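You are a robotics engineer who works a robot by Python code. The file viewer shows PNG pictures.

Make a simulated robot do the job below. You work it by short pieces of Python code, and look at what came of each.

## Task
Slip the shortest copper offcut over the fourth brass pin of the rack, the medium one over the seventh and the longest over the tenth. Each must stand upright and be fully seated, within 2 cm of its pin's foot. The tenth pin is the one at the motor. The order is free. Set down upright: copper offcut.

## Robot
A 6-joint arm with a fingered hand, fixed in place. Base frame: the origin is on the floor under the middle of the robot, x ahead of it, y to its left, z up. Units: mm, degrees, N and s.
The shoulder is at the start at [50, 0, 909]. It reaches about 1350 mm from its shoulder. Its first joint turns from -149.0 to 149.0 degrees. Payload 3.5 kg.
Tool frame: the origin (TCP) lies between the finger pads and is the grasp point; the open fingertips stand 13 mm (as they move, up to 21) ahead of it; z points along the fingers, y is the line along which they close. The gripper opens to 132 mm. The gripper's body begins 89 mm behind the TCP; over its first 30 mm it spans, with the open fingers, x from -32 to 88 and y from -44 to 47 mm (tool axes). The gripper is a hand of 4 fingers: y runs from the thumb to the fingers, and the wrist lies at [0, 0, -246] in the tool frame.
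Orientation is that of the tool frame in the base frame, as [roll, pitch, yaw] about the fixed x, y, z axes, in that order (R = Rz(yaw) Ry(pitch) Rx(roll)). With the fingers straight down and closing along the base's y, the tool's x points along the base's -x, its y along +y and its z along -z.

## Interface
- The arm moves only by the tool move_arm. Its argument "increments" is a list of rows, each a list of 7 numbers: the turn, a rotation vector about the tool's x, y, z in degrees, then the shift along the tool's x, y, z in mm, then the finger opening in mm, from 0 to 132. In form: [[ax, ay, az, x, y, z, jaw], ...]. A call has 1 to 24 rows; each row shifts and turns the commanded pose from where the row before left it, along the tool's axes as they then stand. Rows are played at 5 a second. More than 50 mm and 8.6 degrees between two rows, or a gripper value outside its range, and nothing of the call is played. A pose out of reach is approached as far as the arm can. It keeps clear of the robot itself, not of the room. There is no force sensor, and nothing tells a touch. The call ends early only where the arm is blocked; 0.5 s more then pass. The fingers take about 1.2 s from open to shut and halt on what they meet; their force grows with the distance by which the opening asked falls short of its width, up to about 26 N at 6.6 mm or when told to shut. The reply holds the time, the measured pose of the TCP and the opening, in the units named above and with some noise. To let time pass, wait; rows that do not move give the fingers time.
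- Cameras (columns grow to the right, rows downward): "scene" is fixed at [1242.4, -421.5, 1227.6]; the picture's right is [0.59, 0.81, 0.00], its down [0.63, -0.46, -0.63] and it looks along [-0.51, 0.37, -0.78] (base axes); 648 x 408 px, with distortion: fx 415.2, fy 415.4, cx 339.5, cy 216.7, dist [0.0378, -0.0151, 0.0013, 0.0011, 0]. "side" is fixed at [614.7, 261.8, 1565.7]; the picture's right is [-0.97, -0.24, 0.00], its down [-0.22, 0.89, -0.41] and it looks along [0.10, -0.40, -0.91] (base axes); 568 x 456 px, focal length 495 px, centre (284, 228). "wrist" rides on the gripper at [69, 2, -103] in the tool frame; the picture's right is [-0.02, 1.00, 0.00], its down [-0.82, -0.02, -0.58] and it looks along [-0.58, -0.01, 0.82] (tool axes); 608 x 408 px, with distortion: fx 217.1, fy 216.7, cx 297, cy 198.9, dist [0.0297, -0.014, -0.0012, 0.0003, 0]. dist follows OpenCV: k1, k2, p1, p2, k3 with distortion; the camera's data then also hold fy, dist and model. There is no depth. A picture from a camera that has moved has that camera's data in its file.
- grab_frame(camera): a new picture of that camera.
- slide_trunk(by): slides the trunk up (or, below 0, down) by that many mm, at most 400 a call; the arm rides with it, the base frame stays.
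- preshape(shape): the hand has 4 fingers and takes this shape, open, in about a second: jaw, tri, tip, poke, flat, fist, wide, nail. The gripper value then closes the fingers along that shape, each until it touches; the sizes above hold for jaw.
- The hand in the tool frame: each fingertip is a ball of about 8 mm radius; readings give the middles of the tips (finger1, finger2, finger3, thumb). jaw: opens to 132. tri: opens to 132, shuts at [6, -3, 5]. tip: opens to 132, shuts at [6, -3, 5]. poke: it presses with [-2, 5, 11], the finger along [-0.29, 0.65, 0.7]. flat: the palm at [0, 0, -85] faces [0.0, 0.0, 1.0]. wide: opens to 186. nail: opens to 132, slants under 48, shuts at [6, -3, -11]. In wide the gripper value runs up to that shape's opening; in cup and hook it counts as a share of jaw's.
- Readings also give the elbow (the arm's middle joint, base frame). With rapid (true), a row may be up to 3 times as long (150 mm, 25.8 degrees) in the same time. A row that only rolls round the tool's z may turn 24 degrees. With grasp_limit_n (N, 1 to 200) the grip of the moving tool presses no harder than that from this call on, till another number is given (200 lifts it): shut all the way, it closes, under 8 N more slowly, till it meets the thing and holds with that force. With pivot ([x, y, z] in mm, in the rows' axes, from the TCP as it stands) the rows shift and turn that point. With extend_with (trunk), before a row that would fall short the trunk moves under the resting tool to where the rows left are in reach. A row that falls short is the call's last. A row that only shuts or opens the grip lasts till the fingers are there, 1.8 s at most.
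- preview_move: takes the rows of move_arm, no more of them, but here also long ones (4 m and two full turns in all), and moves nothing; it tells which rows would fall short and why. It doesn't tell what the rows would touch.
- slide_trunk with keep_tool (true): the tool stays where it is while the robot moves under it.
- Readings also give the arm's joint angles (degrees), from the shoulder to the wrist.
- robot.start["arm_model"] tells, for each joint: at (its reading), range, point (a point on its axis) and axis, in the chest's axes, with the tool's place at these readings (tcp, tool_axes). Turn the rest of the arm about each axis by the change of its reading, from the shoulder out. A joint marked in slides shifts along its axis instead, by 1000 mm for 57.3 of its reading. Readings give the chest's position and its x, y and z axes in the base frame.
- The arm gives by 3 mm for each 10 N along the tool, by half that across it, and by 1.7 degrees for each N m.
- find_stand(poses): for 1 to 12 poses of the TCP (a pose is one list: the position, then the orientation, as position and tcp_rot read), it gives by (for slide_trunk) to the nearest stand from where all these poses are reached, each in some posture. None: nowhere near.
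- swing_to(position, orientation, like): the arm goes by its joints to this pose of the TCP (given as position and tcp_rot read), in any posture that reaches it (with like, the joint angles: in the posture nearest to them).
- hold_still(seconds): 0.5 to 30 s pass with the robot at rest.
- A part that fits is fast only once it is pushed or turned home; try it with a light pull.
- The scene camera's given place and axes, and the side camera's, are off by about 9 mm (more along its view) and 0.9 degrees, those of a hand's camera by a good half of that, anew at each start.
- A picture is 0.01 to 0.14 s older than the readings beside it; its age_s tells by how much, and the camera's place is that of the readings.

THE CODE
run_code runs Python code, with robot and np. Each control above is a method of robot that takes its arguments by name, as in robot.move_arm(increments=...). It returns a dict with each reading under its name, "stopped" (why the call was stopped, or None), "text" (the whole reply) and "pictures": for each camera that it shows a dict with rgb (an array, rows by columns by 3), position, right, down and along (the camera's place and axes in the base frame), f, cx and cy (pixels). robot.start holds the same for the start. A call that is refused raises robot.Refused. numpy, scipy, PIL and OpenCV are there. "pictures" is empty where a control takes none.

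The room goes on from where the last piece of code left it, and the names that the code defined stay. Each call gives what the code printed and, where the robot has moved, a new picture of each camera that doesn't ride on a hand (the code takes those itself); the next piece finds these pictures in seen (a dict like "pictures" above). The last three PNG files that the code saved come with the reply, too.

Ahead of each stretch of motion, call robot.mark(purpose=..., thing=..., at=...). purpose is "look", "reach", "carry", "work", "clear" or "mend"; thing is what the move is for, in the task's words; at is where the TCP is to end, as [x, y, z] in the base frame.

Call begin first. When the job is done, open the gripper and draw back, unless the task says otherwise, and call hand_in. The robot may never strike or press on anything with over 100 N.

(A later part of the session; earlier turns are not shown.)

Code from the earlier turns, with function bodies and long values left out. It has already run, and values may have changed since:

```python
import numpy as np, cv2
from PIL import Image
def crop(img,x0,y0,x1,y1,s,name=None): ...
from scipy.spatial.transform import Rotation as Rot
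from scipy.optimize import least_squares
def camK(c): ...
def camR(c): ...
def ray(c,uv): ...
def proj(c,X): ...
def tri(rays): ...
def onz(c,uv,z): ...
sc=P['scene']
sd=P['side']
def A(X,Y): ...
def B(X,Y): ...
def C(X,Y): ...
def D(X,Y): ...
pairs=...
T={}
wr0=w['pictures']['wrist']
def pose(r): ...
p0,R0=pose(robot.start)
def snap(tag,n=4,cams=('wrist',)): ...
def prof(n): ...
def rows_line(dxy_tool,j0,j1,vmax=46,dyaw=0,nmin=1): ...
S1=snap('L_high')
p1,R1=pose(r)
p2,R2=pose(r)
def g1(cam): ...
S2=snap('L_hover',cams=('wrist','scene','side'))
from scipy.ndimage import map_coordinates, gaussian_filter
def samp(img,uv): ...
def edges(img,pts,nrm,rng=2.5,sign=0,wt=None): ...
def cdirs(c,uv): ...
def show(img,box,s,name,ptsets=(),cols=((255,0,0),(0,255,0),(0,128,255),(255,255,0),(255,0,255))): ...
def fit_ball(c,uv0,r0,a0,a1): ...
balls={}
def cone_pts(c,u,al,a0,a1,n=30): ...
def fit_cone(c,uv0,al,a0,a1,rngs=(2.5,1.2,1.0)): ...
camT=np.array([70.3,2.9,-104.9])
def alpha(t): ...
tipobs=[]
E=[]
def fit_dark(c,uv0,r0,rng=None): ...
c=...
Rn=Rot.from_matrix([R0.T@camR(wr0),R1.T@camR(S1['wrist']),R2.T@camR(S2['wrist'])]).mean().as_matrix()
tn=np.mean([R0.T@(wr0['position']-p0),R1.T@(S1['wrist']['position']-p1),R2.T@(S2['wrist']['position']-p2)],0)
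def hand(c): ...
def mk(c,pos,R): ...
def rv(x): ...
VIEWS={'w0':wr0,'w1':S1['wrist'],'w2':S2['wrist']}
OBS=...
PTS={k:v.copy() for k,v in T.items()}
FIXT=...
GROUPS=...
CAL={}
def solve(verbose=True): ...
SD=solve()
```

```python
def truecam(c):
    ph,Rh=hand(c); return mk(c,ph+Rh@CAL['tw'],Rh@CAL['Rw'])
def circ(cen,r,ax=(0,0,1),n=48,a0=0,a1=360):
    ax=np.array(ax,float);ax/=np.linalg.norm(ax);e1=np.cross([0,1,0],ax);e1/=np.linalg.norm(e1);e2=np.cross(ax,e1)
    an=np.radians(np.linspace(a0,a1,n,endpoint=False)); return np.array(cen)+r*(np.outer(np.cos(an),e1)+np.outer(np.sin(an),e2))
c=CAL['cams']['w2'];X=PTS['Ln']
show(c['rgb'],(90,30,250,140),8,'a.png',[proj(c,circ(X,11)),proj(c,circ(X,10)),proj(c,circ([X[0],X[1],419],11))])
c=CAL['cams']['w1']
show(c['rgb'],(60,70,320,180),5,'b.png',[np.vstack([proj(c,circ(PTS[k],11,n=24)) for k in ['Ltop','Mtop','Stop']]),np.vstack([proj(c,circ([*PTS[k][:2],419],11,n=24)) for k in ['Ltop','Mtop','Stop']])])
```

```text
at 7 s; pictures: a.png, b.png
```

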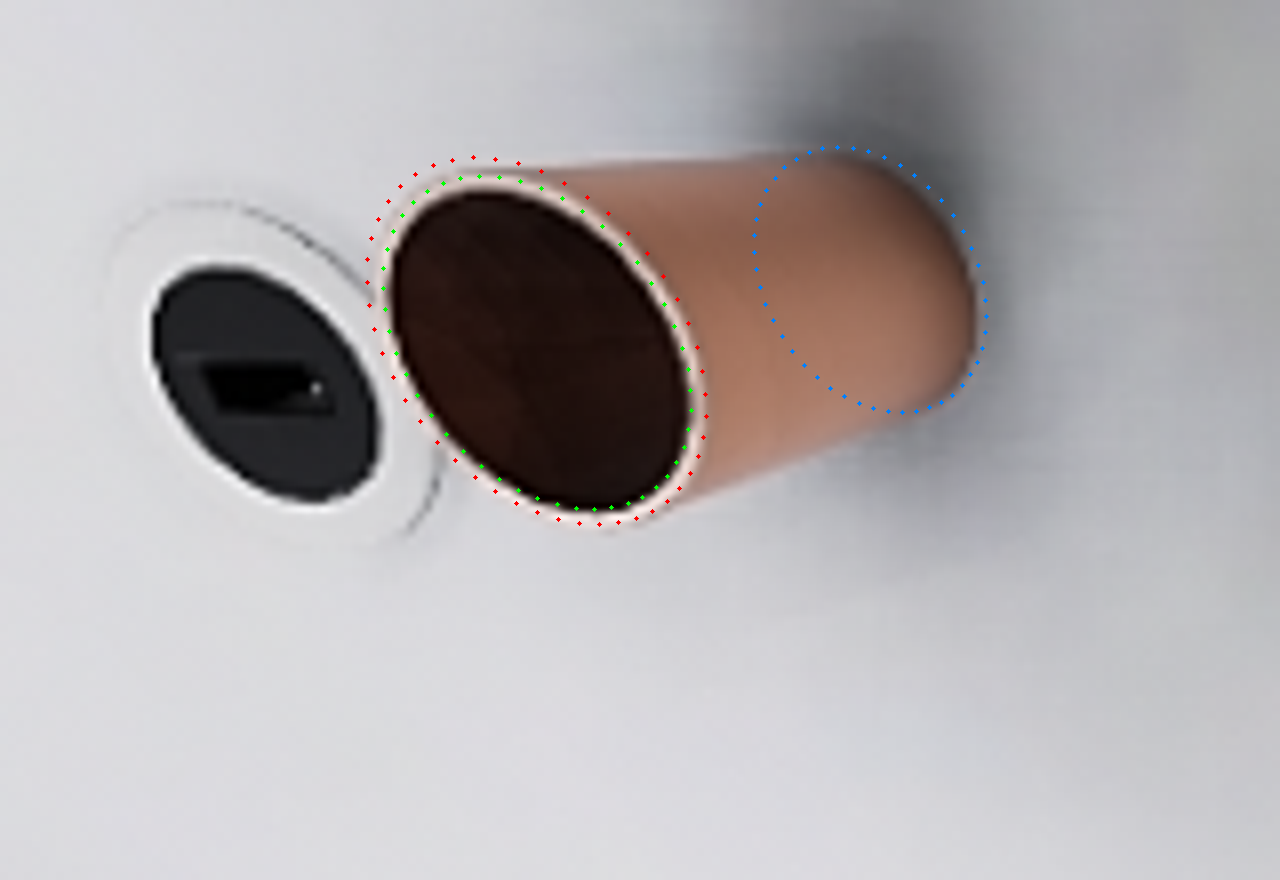

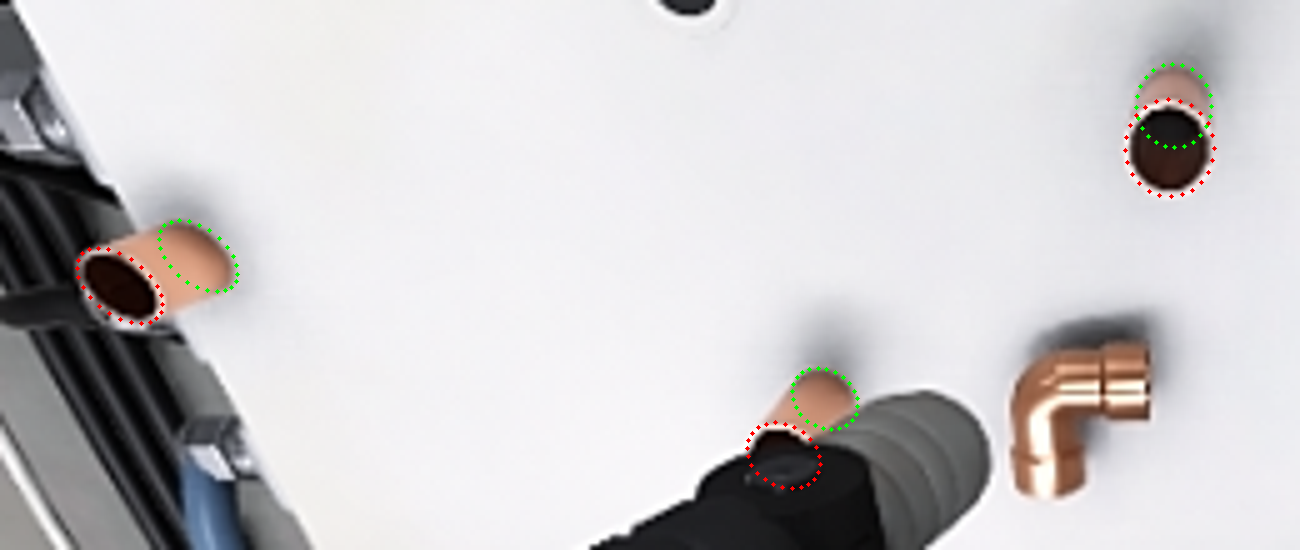

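```python
def fit_rim(c,X,r=9.7,rngs=(2.5,1.2,1.0),mask=None,freez=False):
    X=np.array(X,float)
    for rg in rngs:
        pts=proj(c,circ(X,r));cen=proj(c,X)[0]
        tg=np.roll(pts,-1,0)-np.roll(pts,1,0);n=np.c_[tg[:,1],-tg[:,0]];n/=np.linalg.norm(n,axis=1)[:,None];n*=np.sign(((pts-cen)*n).sum(1))[:,None]
        e,m=edges(c['rgb'],pts,n,rg,sign=1); ok=m>0.4*np.median(m)
        if mask is not None: ok&=mask
        e=e[ok]
        def f(x):
            z=x[2] if freez else X[2]; rr=r if freez else x[2]
            Q=np.array([onz(c,u,z) for u in e]);return np.linalg.norm(Q[:,:2]-x[:2],axis=1)-rr
        s=least_squares(f,[X[0],X[1],X[2] if freez else r],loss='soft_l1',f_scale=.15)
        X[:2]=s.x[:2]
        if freez: X[2]=s.x[2]
        else: r=s.x[2]
    return X,r,e,np.std(s.fun)
X,rr,e,sg=fit_rim(CAL['cams']['w2'],PTS['Ln']);print(X,rr,sg)
def setobs(k,v,uv,s):
    global OBS
    OBS=[o for o in OBS if not(o[0]==k and o[1]==v)]+[(k,v,tuple(uv),s)]
setobs('Ln','w2',proj(CAL['cams']['w2'],X)[0],.3)
c=CAL['cams']['w2'];Xl,rl,e,sg=fit_rim(c,PTS['lock'],9.5);print(Xl,rl,sg);setobs('lock','w2',proj(c,Xl)[0],.3)
SD=solve(False);print(PTS['Ln'],CAL['tw'])
PIN=np.array([18.2,-0.4,4.6])   # pinch middle in the tool frame
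ph,Rh=hand(S2['wrist'])
d=Rh.T@(PTS['Ln']-ph)-PIN;print(d)
robot.mark(purpose='reach',thing='longest copper offcut',at=[float(PTS['Ln'][0]+18),float(PTS['Ln'][1]),474])
rows=rows_line(d[:2],46,46,vmax=35)
r=robot.move_arm(increments=rows);print(len(rows),r['text'])
S3=snap('L_over',cams=('wrist','scene'));S3['r']=r
c=truecam(S3['wrist']);ph,Rh=hand(S3['wrist']);print(ph)
X,rr,e,sg=fit_rim(c,PTS['Ln']);print(X,rr,sg,Rh.T@(X-ph))
show(c['rgb'],(210,70,390,220),7,'a.png',[e,proj(c,circ([X[0],X[1],419],11))])
```

```text
[987.60648644  11.98744434 480.42546774] 9.795949273031546 0.04184791295154285
[994.64166018 -49.60471658 421.85980876] 10.387228943635435 0.0881196107998114
[987.50507235  12.02369871 480.43966046] [  72.32358087    2.0138254  -110.41677171]
[ 41.99978482 -76.34695943  24.40063212]
4 time: 8.1
position: [1005.2, 13.0, 511.1]
tcp_rot: [179.9, 0.1, 179.9]
grip_width: 45.0
shape: tip
fingertips: [[18.0, 30.3, 4.9], [-17.9, 29.3, 4.1], [-18.4, -29.9, 5.0], [18.7, -31.4, 4.2]]
joint angles: [-0.8, 0.0, 11.1, 16.1, 0.1, -89.9, -89.1]
elbow: [904.2, 12.6, 757.7]
joints allow a turn about the tool's z of: [260.0, -80.0]
trunk travel left (down, up): [-422.0, 548.0]
chest position: [1.7, -0.3, 757.1]
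chest axes: [[1.0, 0.0, 0.0], [0.0, 1.0, 0.0], [0.0, 0.0, 1.0]]
[1004.17111913   13.56971505  510.27125145]
[986.5786234   11.52159522 480.43966046] 9.773243882426154 0.09403100064057052 [17.66287172 -2.12995877 29.78423677]
at 8 s; pictures: scene, side, a.png
```

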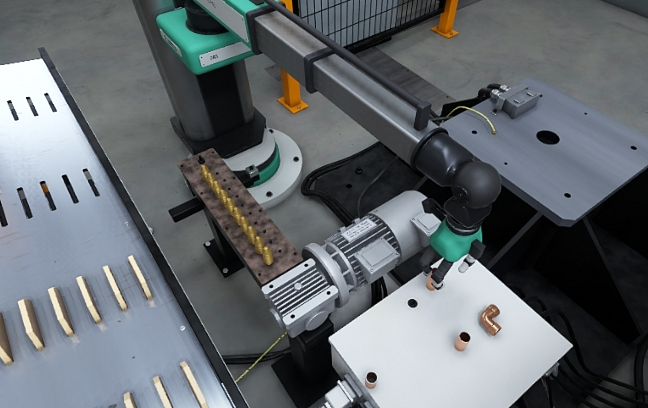

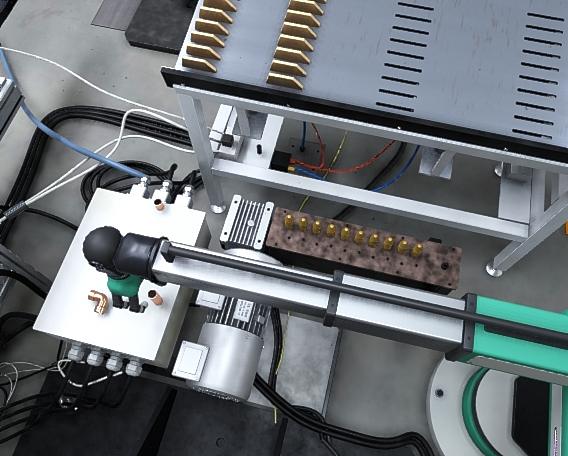

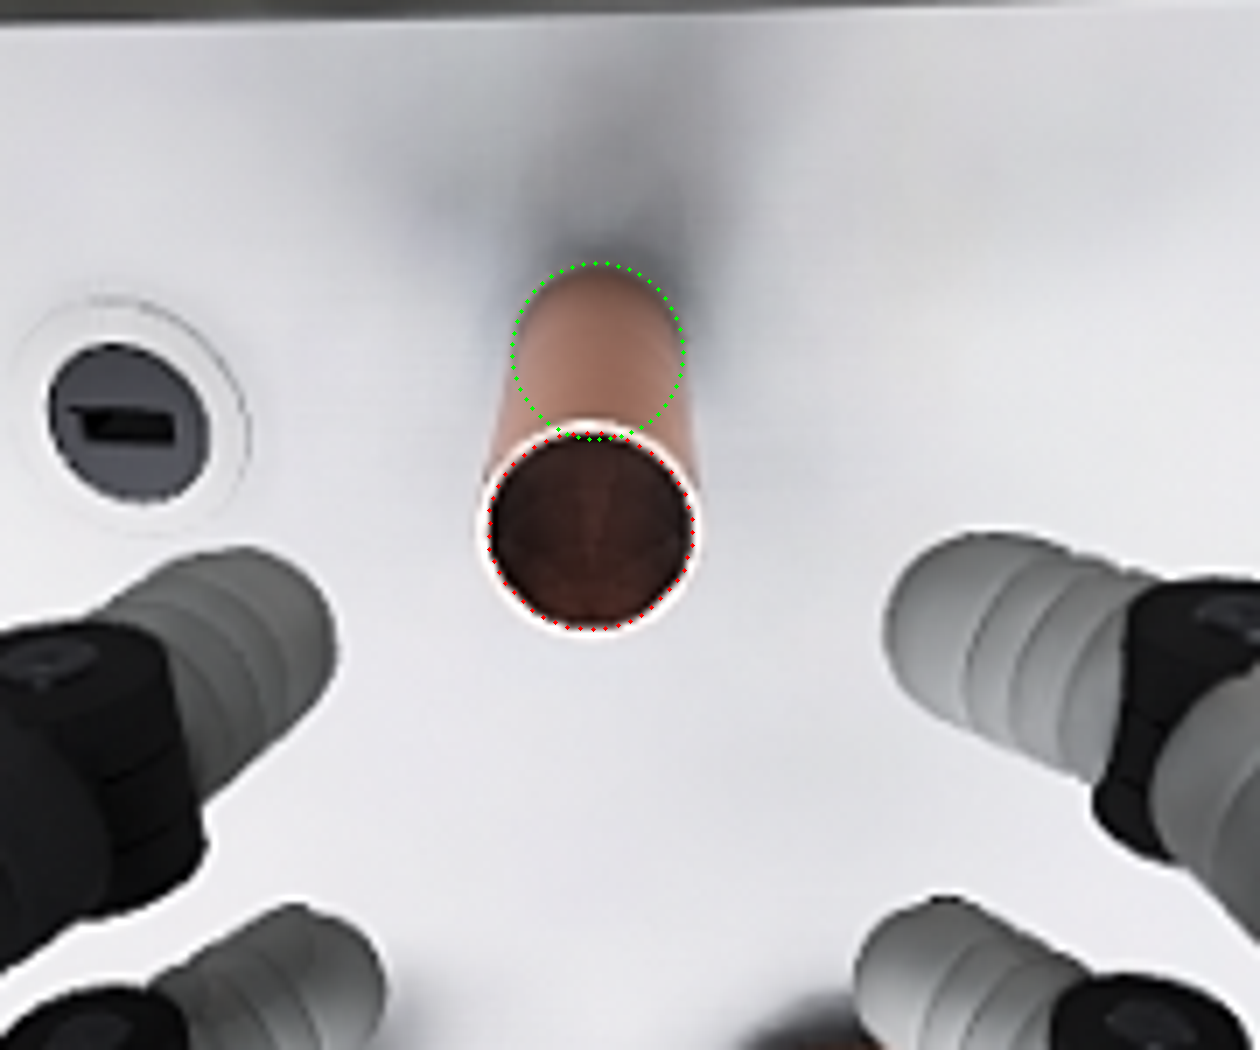

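```python
VIEWS['w3']=S3['wrist']
setobs('Ln','w3',proj(c,X)[0],.3)
Xl,rl,e,sg=fit_rim(c,PTS['lock'],10.3);print(Xl,rl,sg);setobs('lock','w3',proj(c,Xl)[0],.3)
SD=solve();print(PTS['Ln'],PTS['boxc1'],CAL['tw'])
ph,Rh=CAL['hands']['w3'];d=Rh.T@(PTS['Ln']-ph);print(d)
r=robot.slide_trunk(by=-float(d[2]-PIN[2]+10));print(r['text'])
S4=snap('L_down',cams=('wrist','scene'));S4['r']=r
c=truecam(S4['wrist']);ph,Rh=hand(S4['wrist']);print(ph)
X,rr,e,sg=fit_rim(c,PTS['Ln']);print(X,rr,sg,Rh.T@(X-ph))
show(c['rgb'],(210,70,390,220),7,'a.png',[e,proj(c,circ([X[0],X[1],419],11)),proj(c,np.array(r['fingertips'])@Rh.T+ph),proj(c,circ([X[0],X[1],X[2]-10],11))])
```

```text
[993.8836057  -49.82011579 421.86659554] 10.438513985029397 0.07899821741136355
cost 20.40825329399676 282 159
[[-2.35 -2.78  3.4   0.08  0.17  0.41]
 [ 3.69 -5.4   2.13  0.18 -0.05 -0.18]
 [ 1.88 -0.82 -5.49  0.42 -0.24 -0.46]]
[[1.86 2.12 3.07 0.13 0.12 0.1 ]
 [4.28 4.58 3.71 0.23 0.21 0.1 ]
 [0.42 0.39 0.49 0.13 0.11 0.1 ]]
[[-0.1  -0.15 -0.13  0.    0.01  0.04]
 [-0.17 -0.15 -0.01  0.01  0.02 -0.01]
 [-0.01  0.22  0.02 -0.01 -0.02  0.  ]
 [ 0.29  0.11  0.09 -0.   -0.   -0.  ]]
boxc2 sc [-0.89 -0.58]
tip w [ 0.85 -0.93]
tip w [ 0.47 -1.04]
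tip w [0.93 1.48]
tip w [-0.89  0.41]
tip w [-1.92  0.24]
tip w [1.08 0.04]
tip w [-0.86 -0.43]
tip sc [-0.85 -0.12]
tip sc [0.6  0.27]
[987.25286336  11.64198488 479.63067781] [949.25700388 144.62315421 418.42646376] [  72.19867278    2.05971116 -110.48093895]
[17.28291059 -2.12172777 30.68794271]
time: 9.2
position: [1006.0, 13.2, 473.1]
tcp_rot: [180.0, 0.1, 179.9]
grip_width: 45.0
shape: tip
fingertips: [[18.0, 30.3, 4.9], [-17.9, 29.3, 4.1], [-18.4, -29.9, 5.0], [18.7, -31.4, 4.2]]
joint angles: [-0.8, 0.0, 11.1, 16.1, 0.0, -89.9, -89.1]
elbow: [907.2, 12.8, 722.8]
trunk travel left (down, up): [-386.0, 584.0]
chest position: [0.3, -0.2, 721.8]
chest axes: [[1.0, 0.0, 0.0], [0.0, 1.0, 0.0], [0.0, 0.0, 1.0]]
[1004.33829583   13.36046117  473.29016552]
[986.56660852  11.34242315 479.63067781] 9.784209647680159 0.0689790007924863 [17.76318242 -2.03083533 -6.36022807]
at 9 s; pictures: scene, side, a.png
```

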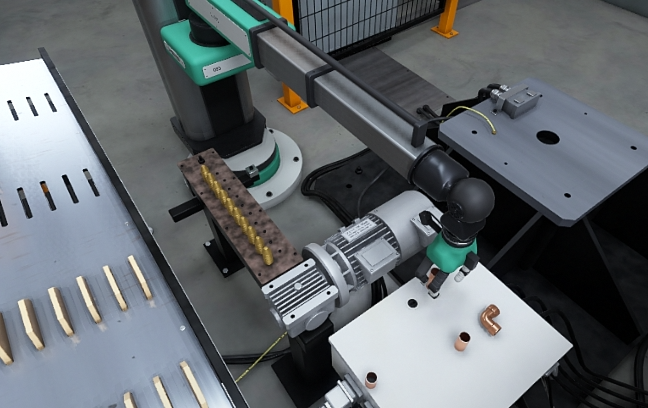

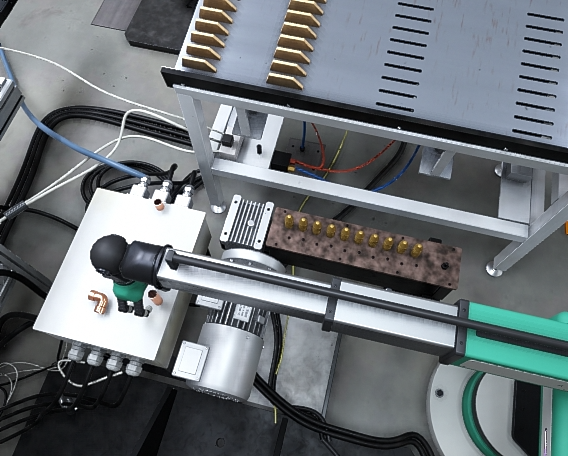

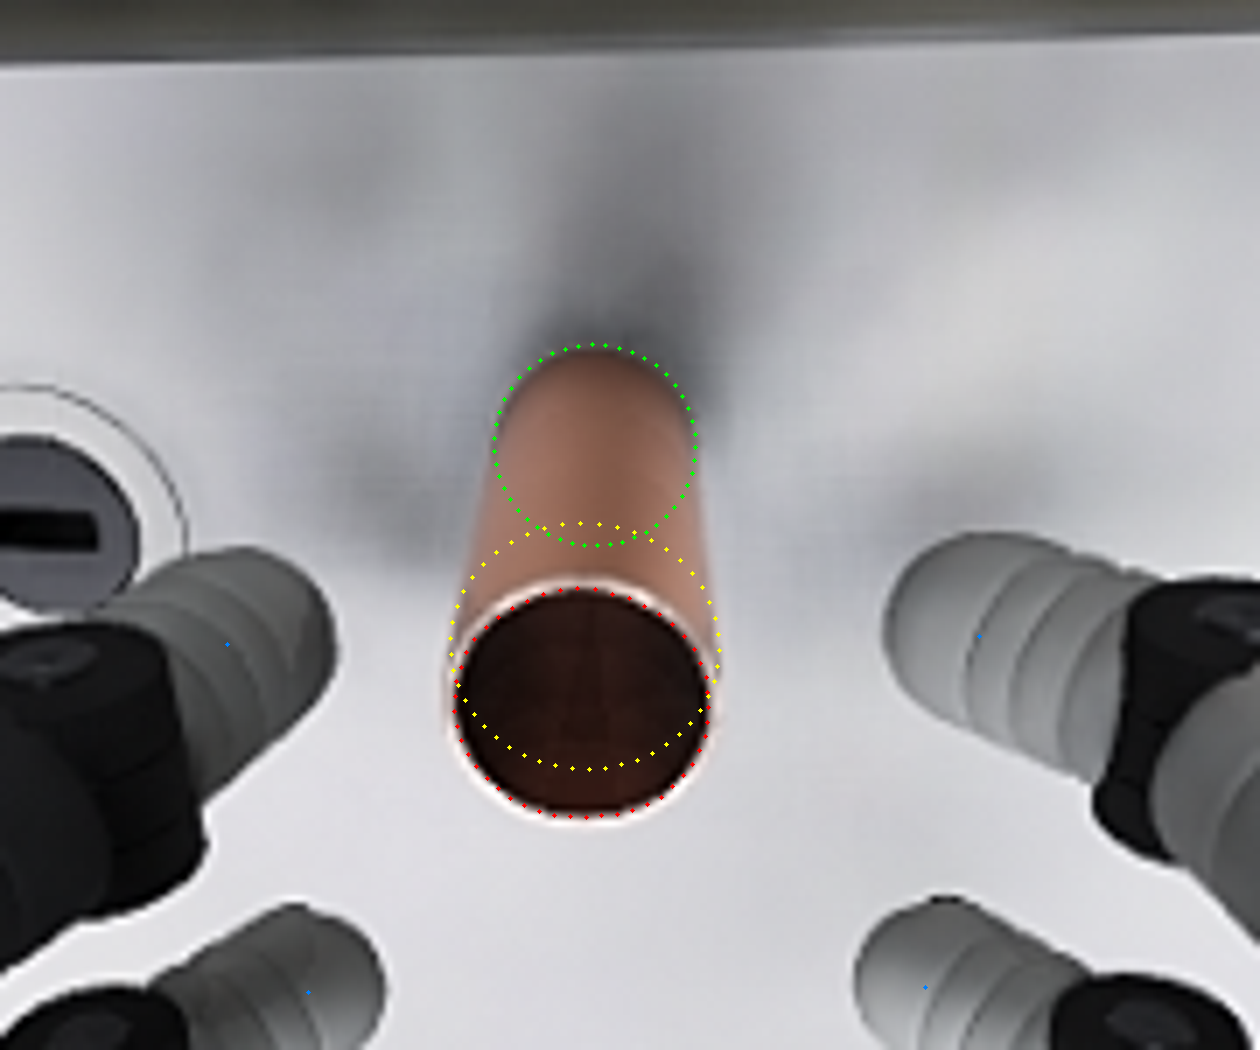

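```python
r=robot.move_arm(increments=[[0,0,0,-0.4,-2.0,0,36],[0,0,0,0,0,0,27],[0,0,0,0,0,0,19]]);print(r['text'])
S5=snap('L_grip',cams=('wrist','scene'));S5['r']=r
c=truecam(S5['wrist']);ph,Rh=hand(S5['wrist']);print(ph)
X,rr,e,sg=fit_rim(c,[986.57,11.4,479.6],rngs=(4,2,1));print(X,rr,sg,Rh.T@(X-ph))
show(c['rgb'],(210,70,390,240),7,'a.png',[e,proj(c,circ([X[0],X[1],418.5],11)),proj(c,np.array(r['fingertips'])@Rh.T+ph)])
```

```text
time: 10.8
position: [1006.9, 10.7, 474.6]
tcp_rot: [180.0, 0.1, 179.9]
grip_width: 18.1
shape: tip
fingertips: [[17.2, 15.0, 4.0], [-18.1, 6.0, 1.6], [-18.1, -5.5, 0.7], [18.1, -16.6, 4.3]]
joint angles: [-0.7, 0.0, 11.1, 16.2, 0.0, -89.9, -89.2]
elbow: [907.1, 11.3, 718.1]
joints allow a turn about the tool's z of: [260.0, -80.0]
trunk travel left (down, up): [-386.0, 584.0]
chest position: [0.2, -0.2, 721.9]
chest axes: [[1.0, 0.0, 0.0001], [0.0, 1.0, 0.0], [-0.0001, 0.0, 1.0]]
[1005.70273788   10.17642342  473.90031545]
[987.33519526   9.40900813 479.6       ] 9.894336926440216 0.07867297189338662 [18.35081788 -0.79166564 -5.75001746]
at 11 s; pictures: scene, side, a.png
```

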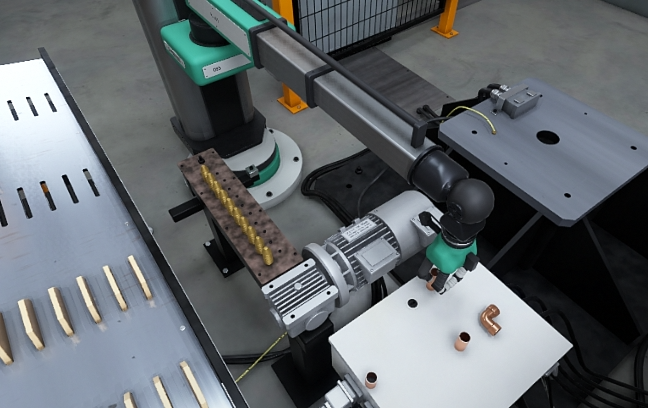

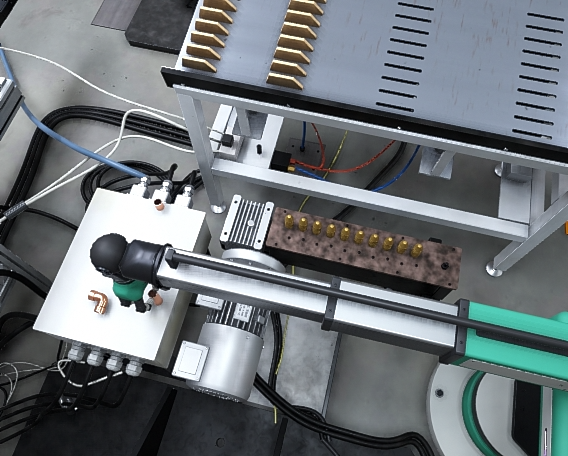

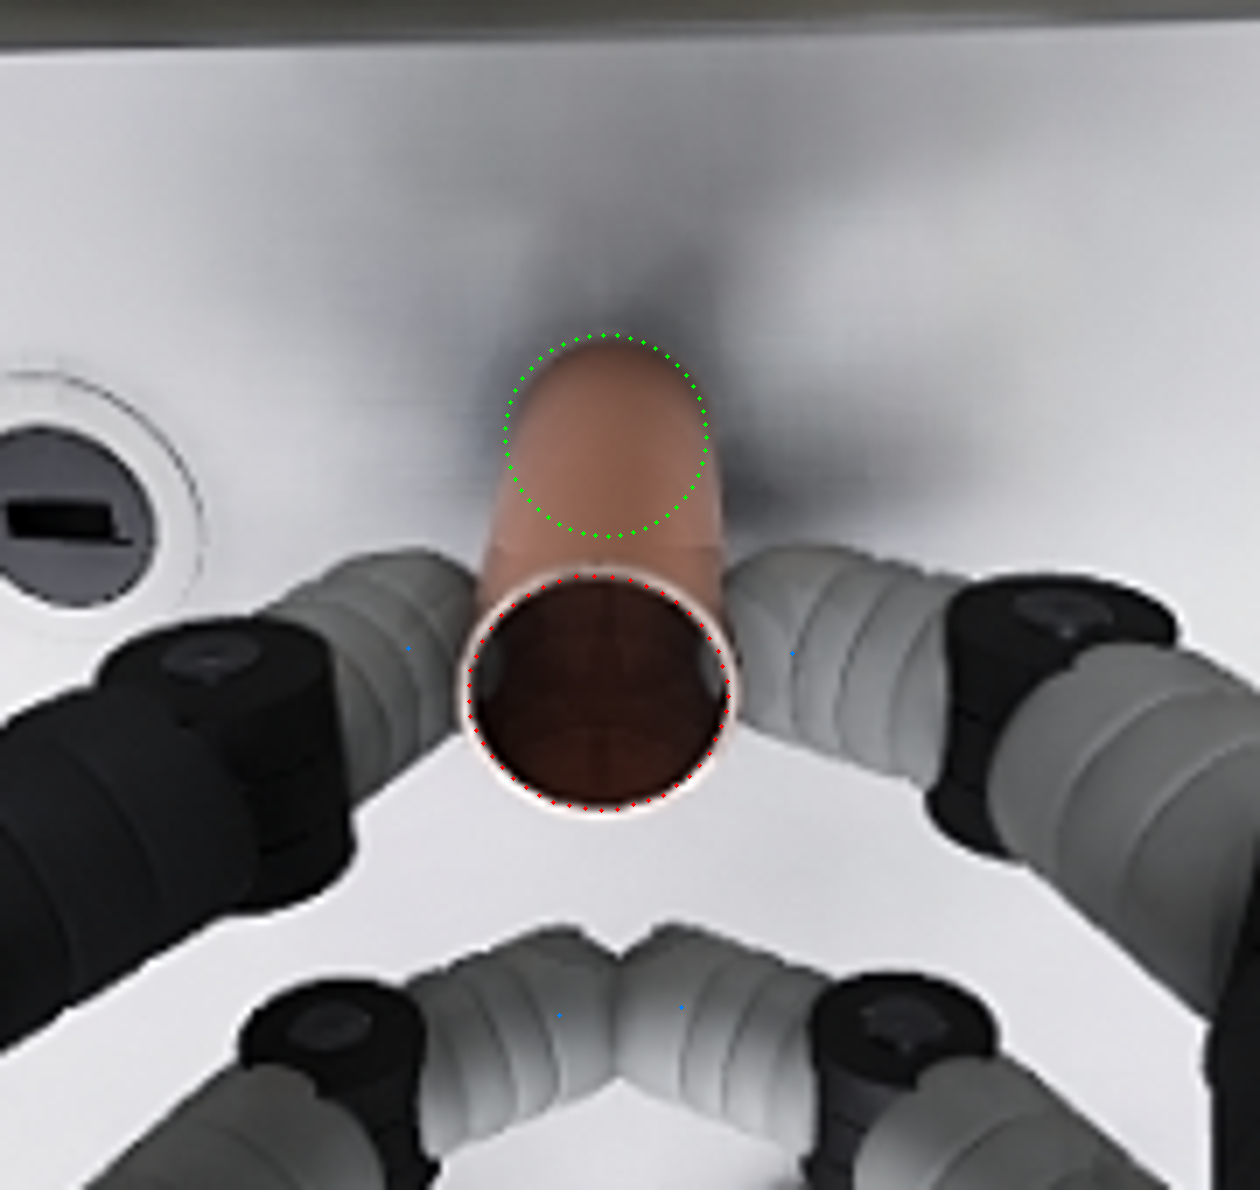

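```python
robot.mark(purpose='carry',thing='longest copper offcut',at=[749,-247,497])
r=robot.slide_trunk(by=92);print(r['text'])
S6=snap('L_lift',cams=('wrist','scene','side'));S6['r']=r
c=truecam(S6['wrist']);ph,Rh=hand(S6['wrist']);print(ph)
X,rr,e,sg=fit_rim(c,ph+Rh@np.array([18.35,-.8,-5.75]),rngs=(4,2,1));print(X,rr,sg,Rh.T@(X-ph))
show(c['rgb'],(210,70,390,240),7,'a.png',[e,proj(c,circ([X[0],X[1],X[2]-61],11))])
crop(S6['scene']['rgb'],390,180,510,300,8,'b.png')
```

```text
time: 12.4
position: [1005.2, 10.4, 566.1]
tcp_rot: [180.0, 0.1, 179.9]
grip_width: 18.9
shape: tip
fingertips: [[17.6, 15.8, 5.1], [-18.0, 12.5, 3.9], [-17.9, -12.6, 3.9], [17.8, -18.3, 4.2]]
joint angles: [-0.7, 0.0, 11.1, 16.2, 0.0, -89.9, -89.2]
elbow: [905.9, 10.3, 813.2]
trunk travel left (down, up): [-478.0, 492.0]
chest position: [-2.0, -0.7, 813.2]
chest axes: [[1.0, 0.0, 0.0], [0.0, 1.0, 0.0], [0.0, 0.0, 1.0]]
[1005.72250208   12.19079507  566.21323316]
[986.57610774  11.55257349 571.90969025] 9.680119976074641 0.07146511890569147 [19.12907172 -0.657485   -5.75219045]
at 12 s; pictures: scene, side, a.png, b.png
```

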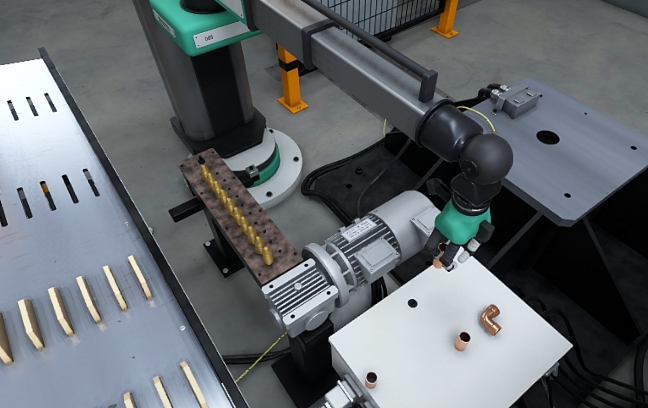

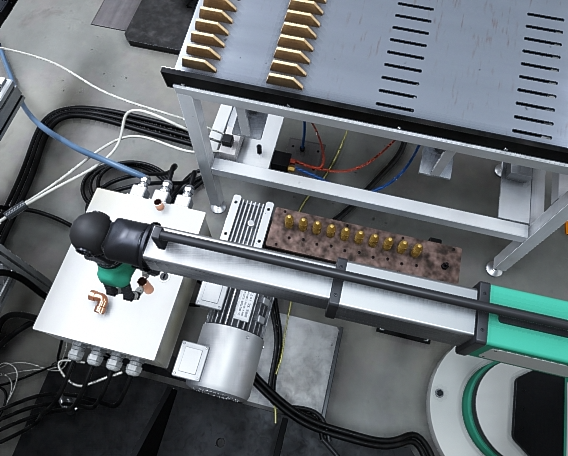

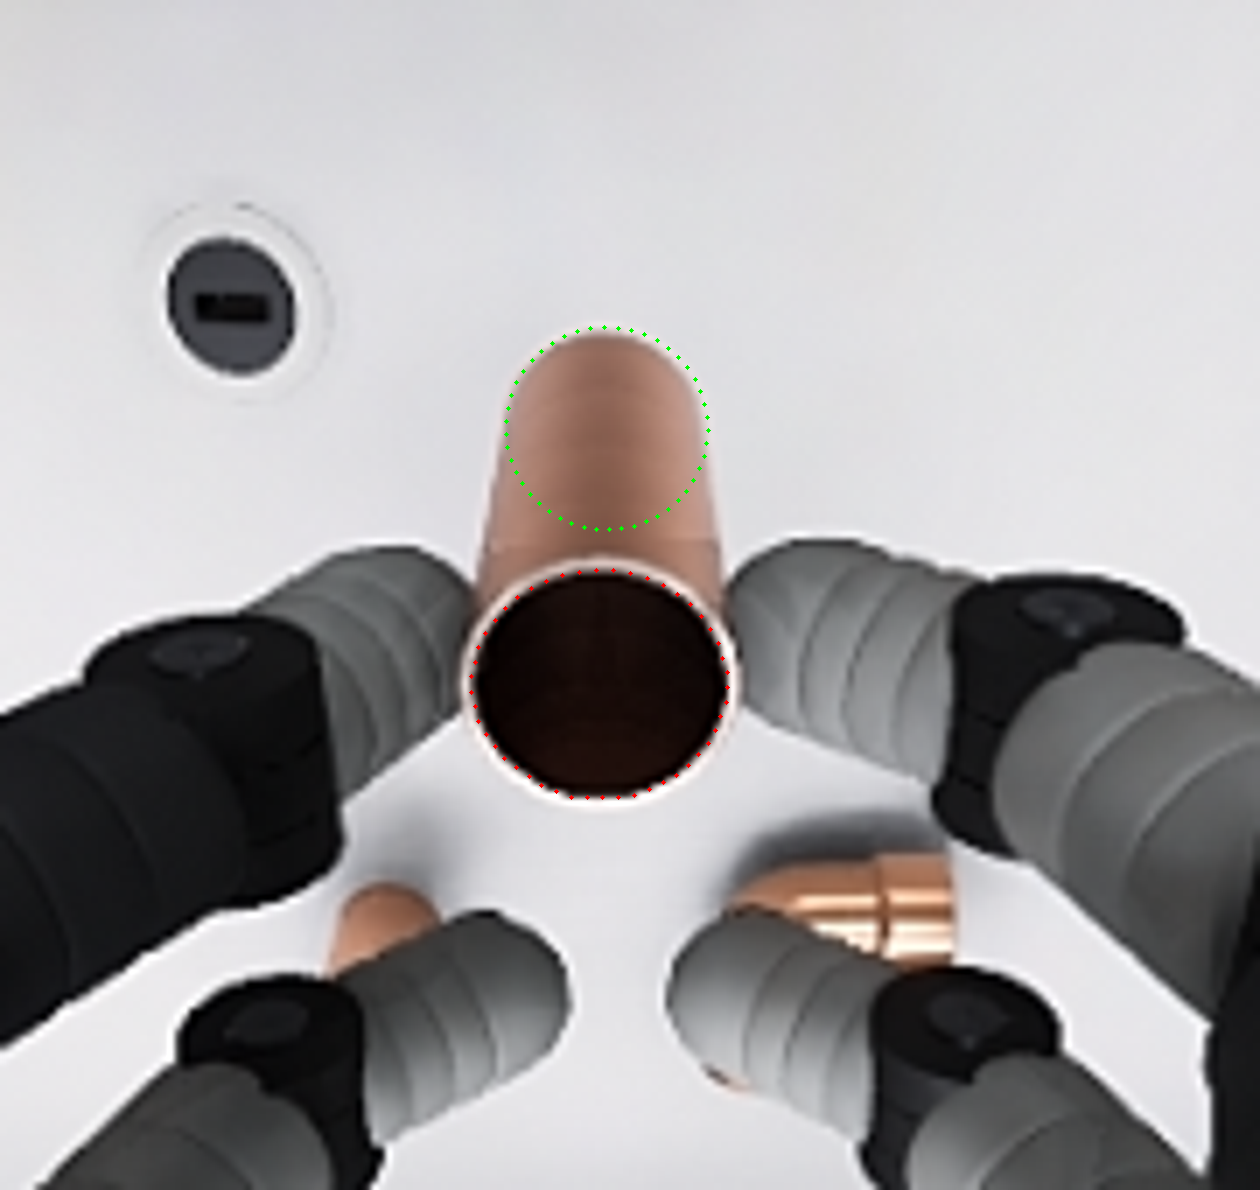

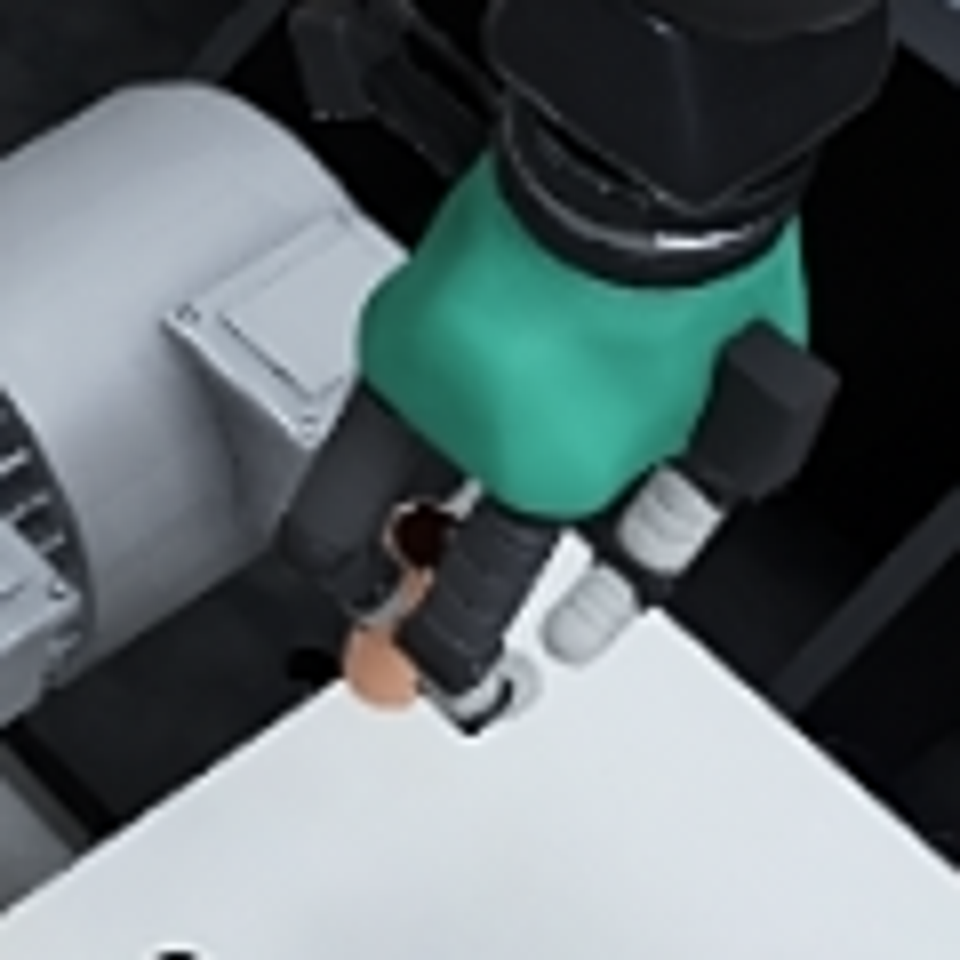

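```python
d=Rh.T@(PTS['p10']-ph)-np.array([18.7,-.7,0]);print(PTS['p10'],d)
rows=rows_line(d[:2],19,19,vmax=44)
print(len(rows),robot.preview_move(increments=rows)['text'])
r=robot.move_arm(increments=rows);print(r['text'])
S7=snap('L_pin',cams=('wrist','scene','side'));S7['r']=r
c=truecam(S7['wrist']);ph,Rh=hand(S7['wrist']);print(ph)
crop(c['rgb'],0,0,608,408,2,'c.png')
show(c['rgb'],(220,0,400,200),6,'a.png',[proj(c,[PTS['p%d'%i] for i in (7,8,9,10)]),proj(c,[PTS[k] for k in ['h7','h8','h9','h10','c1','c2']])])
```

```text
[ 729.88984165 -247.48044787  491.0705951 ] [ 257.05156393 -259.32138689   74.22385313]
11 every row is in reach
fingertips at the last pose, as now bent (base frame): [[731.0, -231.0, 561.0], [767.0, -234.0, 562.0], [767.0, -260.0, 562.0], [731.0, -265.0, 561.0]]
time: 15.1
position: [748.6, -248.2, 566.5]
tcp_rot: [180.0, 0.1, 179.9]
grip_width: 18.1
shape: tip
fingertips: [[17.7, 18.0, 4.6], [-18.2, 15.6, 5.2], [-18.1, -15.7, 5.8], [18.4, -17.1, 5.5]]
joint angles: [19.5, 0.0, 5.1, 9.8, 0.1, -89.9, -109.5]
elbow: [651.8, -214.4, 809.2]
joints allow a turn about the tool's z of: [280.0, -60.0]
trunk travel left (down, up): [-478.0, 492.0]
chest position: [-2.0, -0.7, 813.2]
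chest axes: [[1.0, -0.0001, 0.0], [0.0001, 1.0, 0.0], [0.0, 0.0, 1.0]]
[ 748.08483635 -246.478517    564.88980445]
at 15 s; pictures: scene, side, c.png, a.png
```

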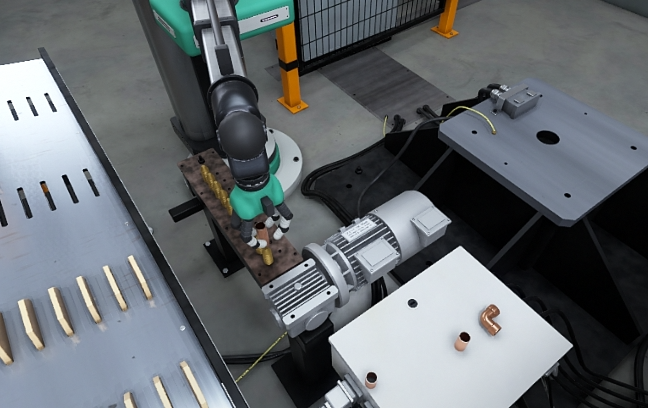

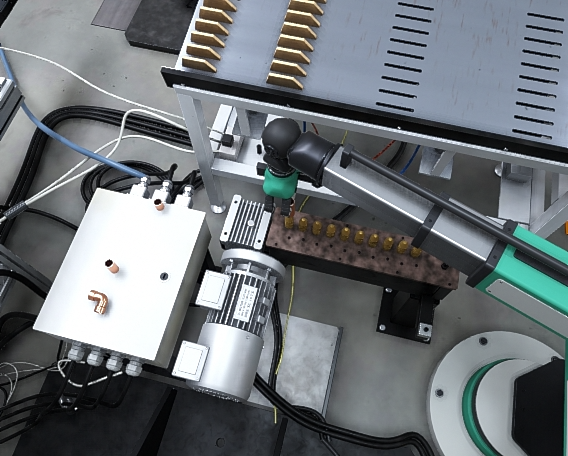

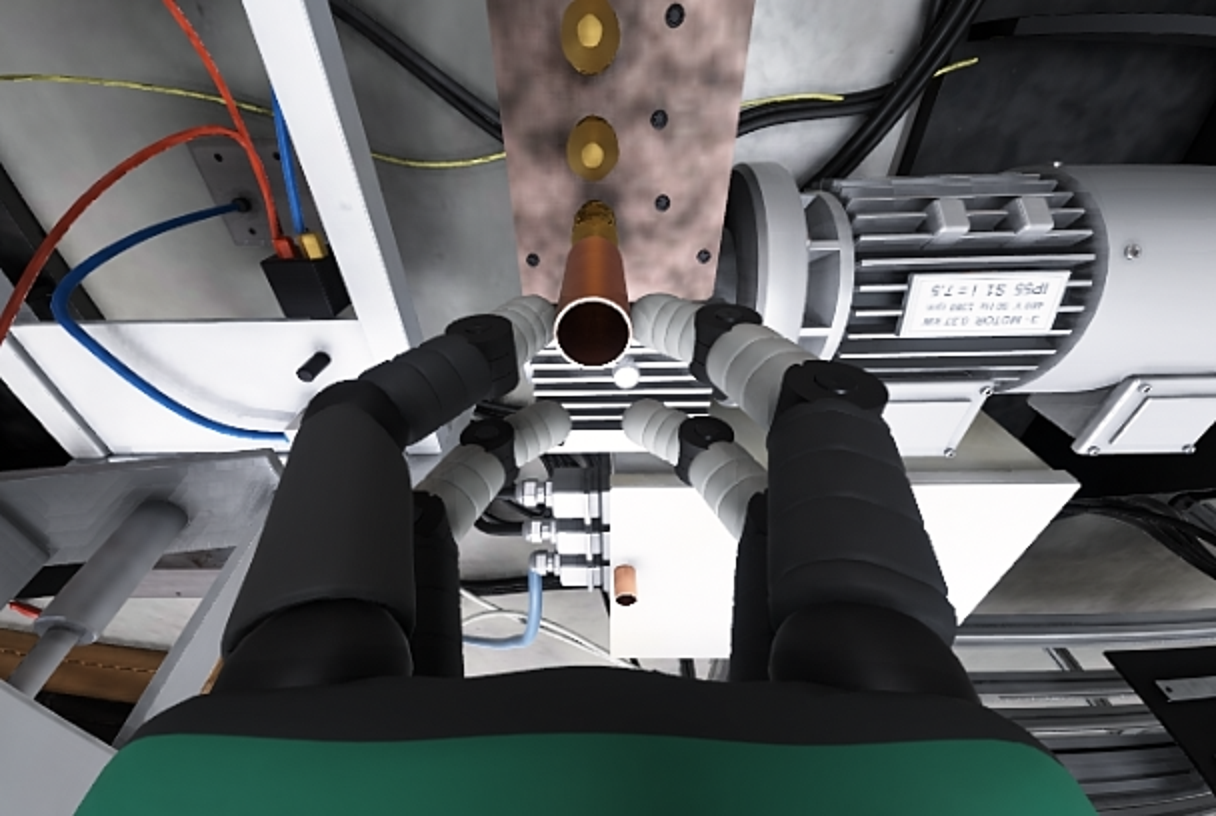

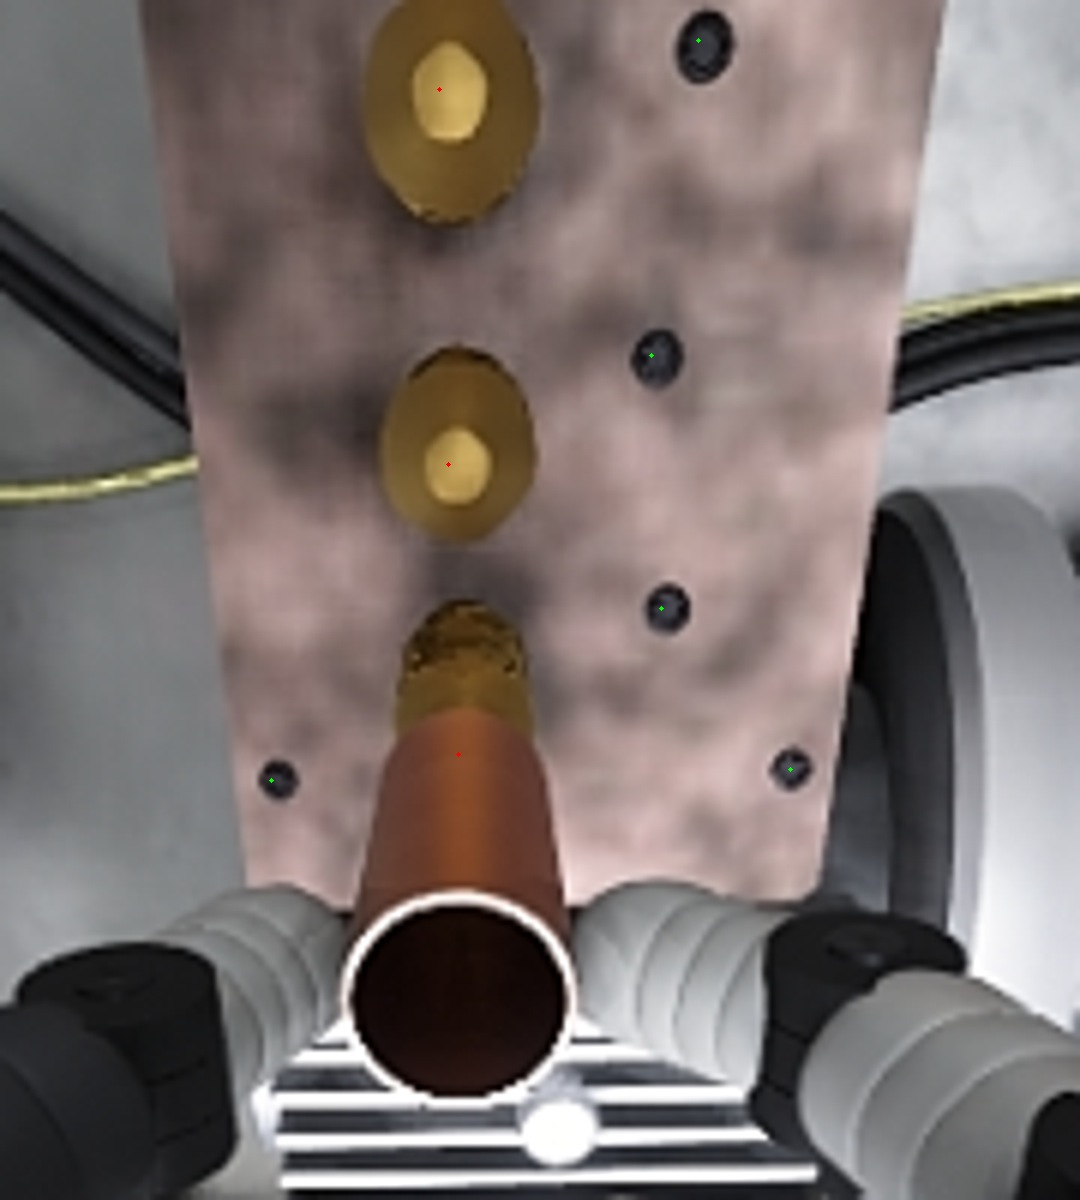

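```python
def E7(X,Y): return (220+X/6,Y/6)
VIEWS['w7']=S7['wrist']
for k,uv in {'p8':E7(450,92),'p9':E7(459,466),'h8':E7(705,46),'h9':E7(657,358),'h10':E7(667,609),'c1':E7(791,769),'c2':E7(278,780)}.items(): setobs(k,'w7',uv,.25)
setobs('Stop','w7',(625/2,599.5/2),.5); setobs('boxc1','w7',(1080/2,485/2),.6)
SD=solve()
for k in ['Ln','Mtop','Stop','boxc1','p10','p9','p8','p7','p4','p1','h10','h1']: print(k,PTS[k].round(1),SD[k].round(1))
c=CAL['cams']['w7'];ph,Rh=CAL['hands']['w7']
def fit_tube(c,top,L,show_name=None,box=(240,80,360,200),ax=(0,0,1),a0=110,a1=250,r_in=9.78):
    X,_,e,sg=fit_rim(c,top,r=r_in,rngs=(3,1.5,1),freez=True)
    bot=X-L*np.array(ax,float)
    # outline of the foot: the arc that faces away from the rim in the picture
    for rg in (3,1.5):
        Q=circ(bot,10.9,n=72);pts=proj(c,Q);cen=proj(c,bot)[0];dirn=cen-proj(c,X)[0];dirn/=np.linalg.norm(dirn)
        n=pts-cen;n/=np.linalg.norm(n,axis=1)[:,None];ok=n@dirn>-0.05
        eb,m=edges(c['rgb'],pts[ok],n[ok],rg,wt=[-1,1,0])
        Qe=np.array([onz(c,u,bot[2]) for u in eb])
        s=least_squares(lambda x:np.linalg.norm(Qe[:,:2]-x,axis=1)-10.9,bot[:2],loss='soft_l1',f_scale=.2);bot[:2]=s.x
    if show_name: show(c['rgb'],box,9,show_name,[e,eb,proj(c,circ(bot,10.9))])
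    return X,bot,np.std(s.fun)
top,bot,sg=fit_tube(c,ph+Rh@np.array([19,-.7,-5.5]),61,'a.png')
print(top,bot,sg,Rh.T@(top-ph),Rh.T@(bot-ph))
zb=PTS['h10'][2]
show(c['rgb'],(260,0,340,130),9,'b.png',[np.vstack([proj(c,circ([*PTS[k][:2],z],rr,n=24)) for k in ('p8','p9','p10')]) for z,rr in [(zb+50,4),(zb+30,9.5),(zb,9.5)]])
crop(S7['scene']['rgb'],220,190,310,290,10,'c.png')
```

```text
cost 23.676637114234055 306 165
[[-3.25 -3.5   1.19  0.14  0.28  0.37]
 [ 3.19 -6.44  0.16  0.14 -0.11 -0.11]
 [ 2.07 -1.02 -5.49  0.36 -0.17 -0.44]]
[[1.62 1.75 2.05 0.12 0.1  0.08]
 [4.02 4.46 2.35 0.22 0.2  0.07]
 [0.39 0.34 0.48 0.11 0.08 0.08]]
[[-0.04 -0.15 -0.13  0.01  0.01  0.06]
 [-0.28 -0.21 -0.12  0.01  0.03  0.01]
 [ 0.01  0.27 -0.04 -0.01 -0.02  0.  ]
 [ 0.34  0.25  0.06 -0.01 -0.   -0.  ]
 [-0.02 -0.11  0.23  0.   -0.01 -0.04]]
boxc2 sc [-0.76 -0.72]
tip w [ 0.75 -0.89]
tip w [ 0.36 -1.1 ]
tip w [1.   1.54]
tip w [-0.85  0.45]
tip w [-1.92  0.2 ]
tip w [1.14 0.03]
tip w [-0.76 -0.37]
tip sc [-0.96 -0.13]
Ln [987.3  11.8 479.7] [0.5 0.4 0.8]
Mtop [1118.3  -37.8  463.6] [0.7 0.8 1.4]
Stop [1068.3 -225.4  448.9] [0.7 0.7 0.9]
boxc1 [949.5 144.7 419. ] [0.6 0.7 1. ]
p10 [ 730.1 -246.7  490.3] [0.8 0.7 1.1]
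p9 [ 695.1 -246.7  490.3] [0.6 0.6 1.1]
p8 [ 660.  -246.8  490.3] [0.6 0.6 1.1]
p7 [ 625.7 -246.8  490.3] [0.8 0.7 1.1]
p4 [ 520.4 -246.5  490.2] [0.9 0.8 1.1]
p1 [ 415.6 -246.5  490.3] [1.1 0.9 1.1]
h10 [ 721.9 -213.1  440.3] [0.6 0.6 1. ]
h1 [ 407.3 -216.9  440.3] [1.1 0.9 1. ]
[ 729.35783703 -246.85034409  568.79794624] [ 730.51924075 -246.71709544  507.79794624] 0.2709387755124173 [18.69431036 -0.29270666 -3.73049644] [17.69950819 -0.20537209 57.27253098]
at 15 s; pictures: a.png, b.png, c.png
```

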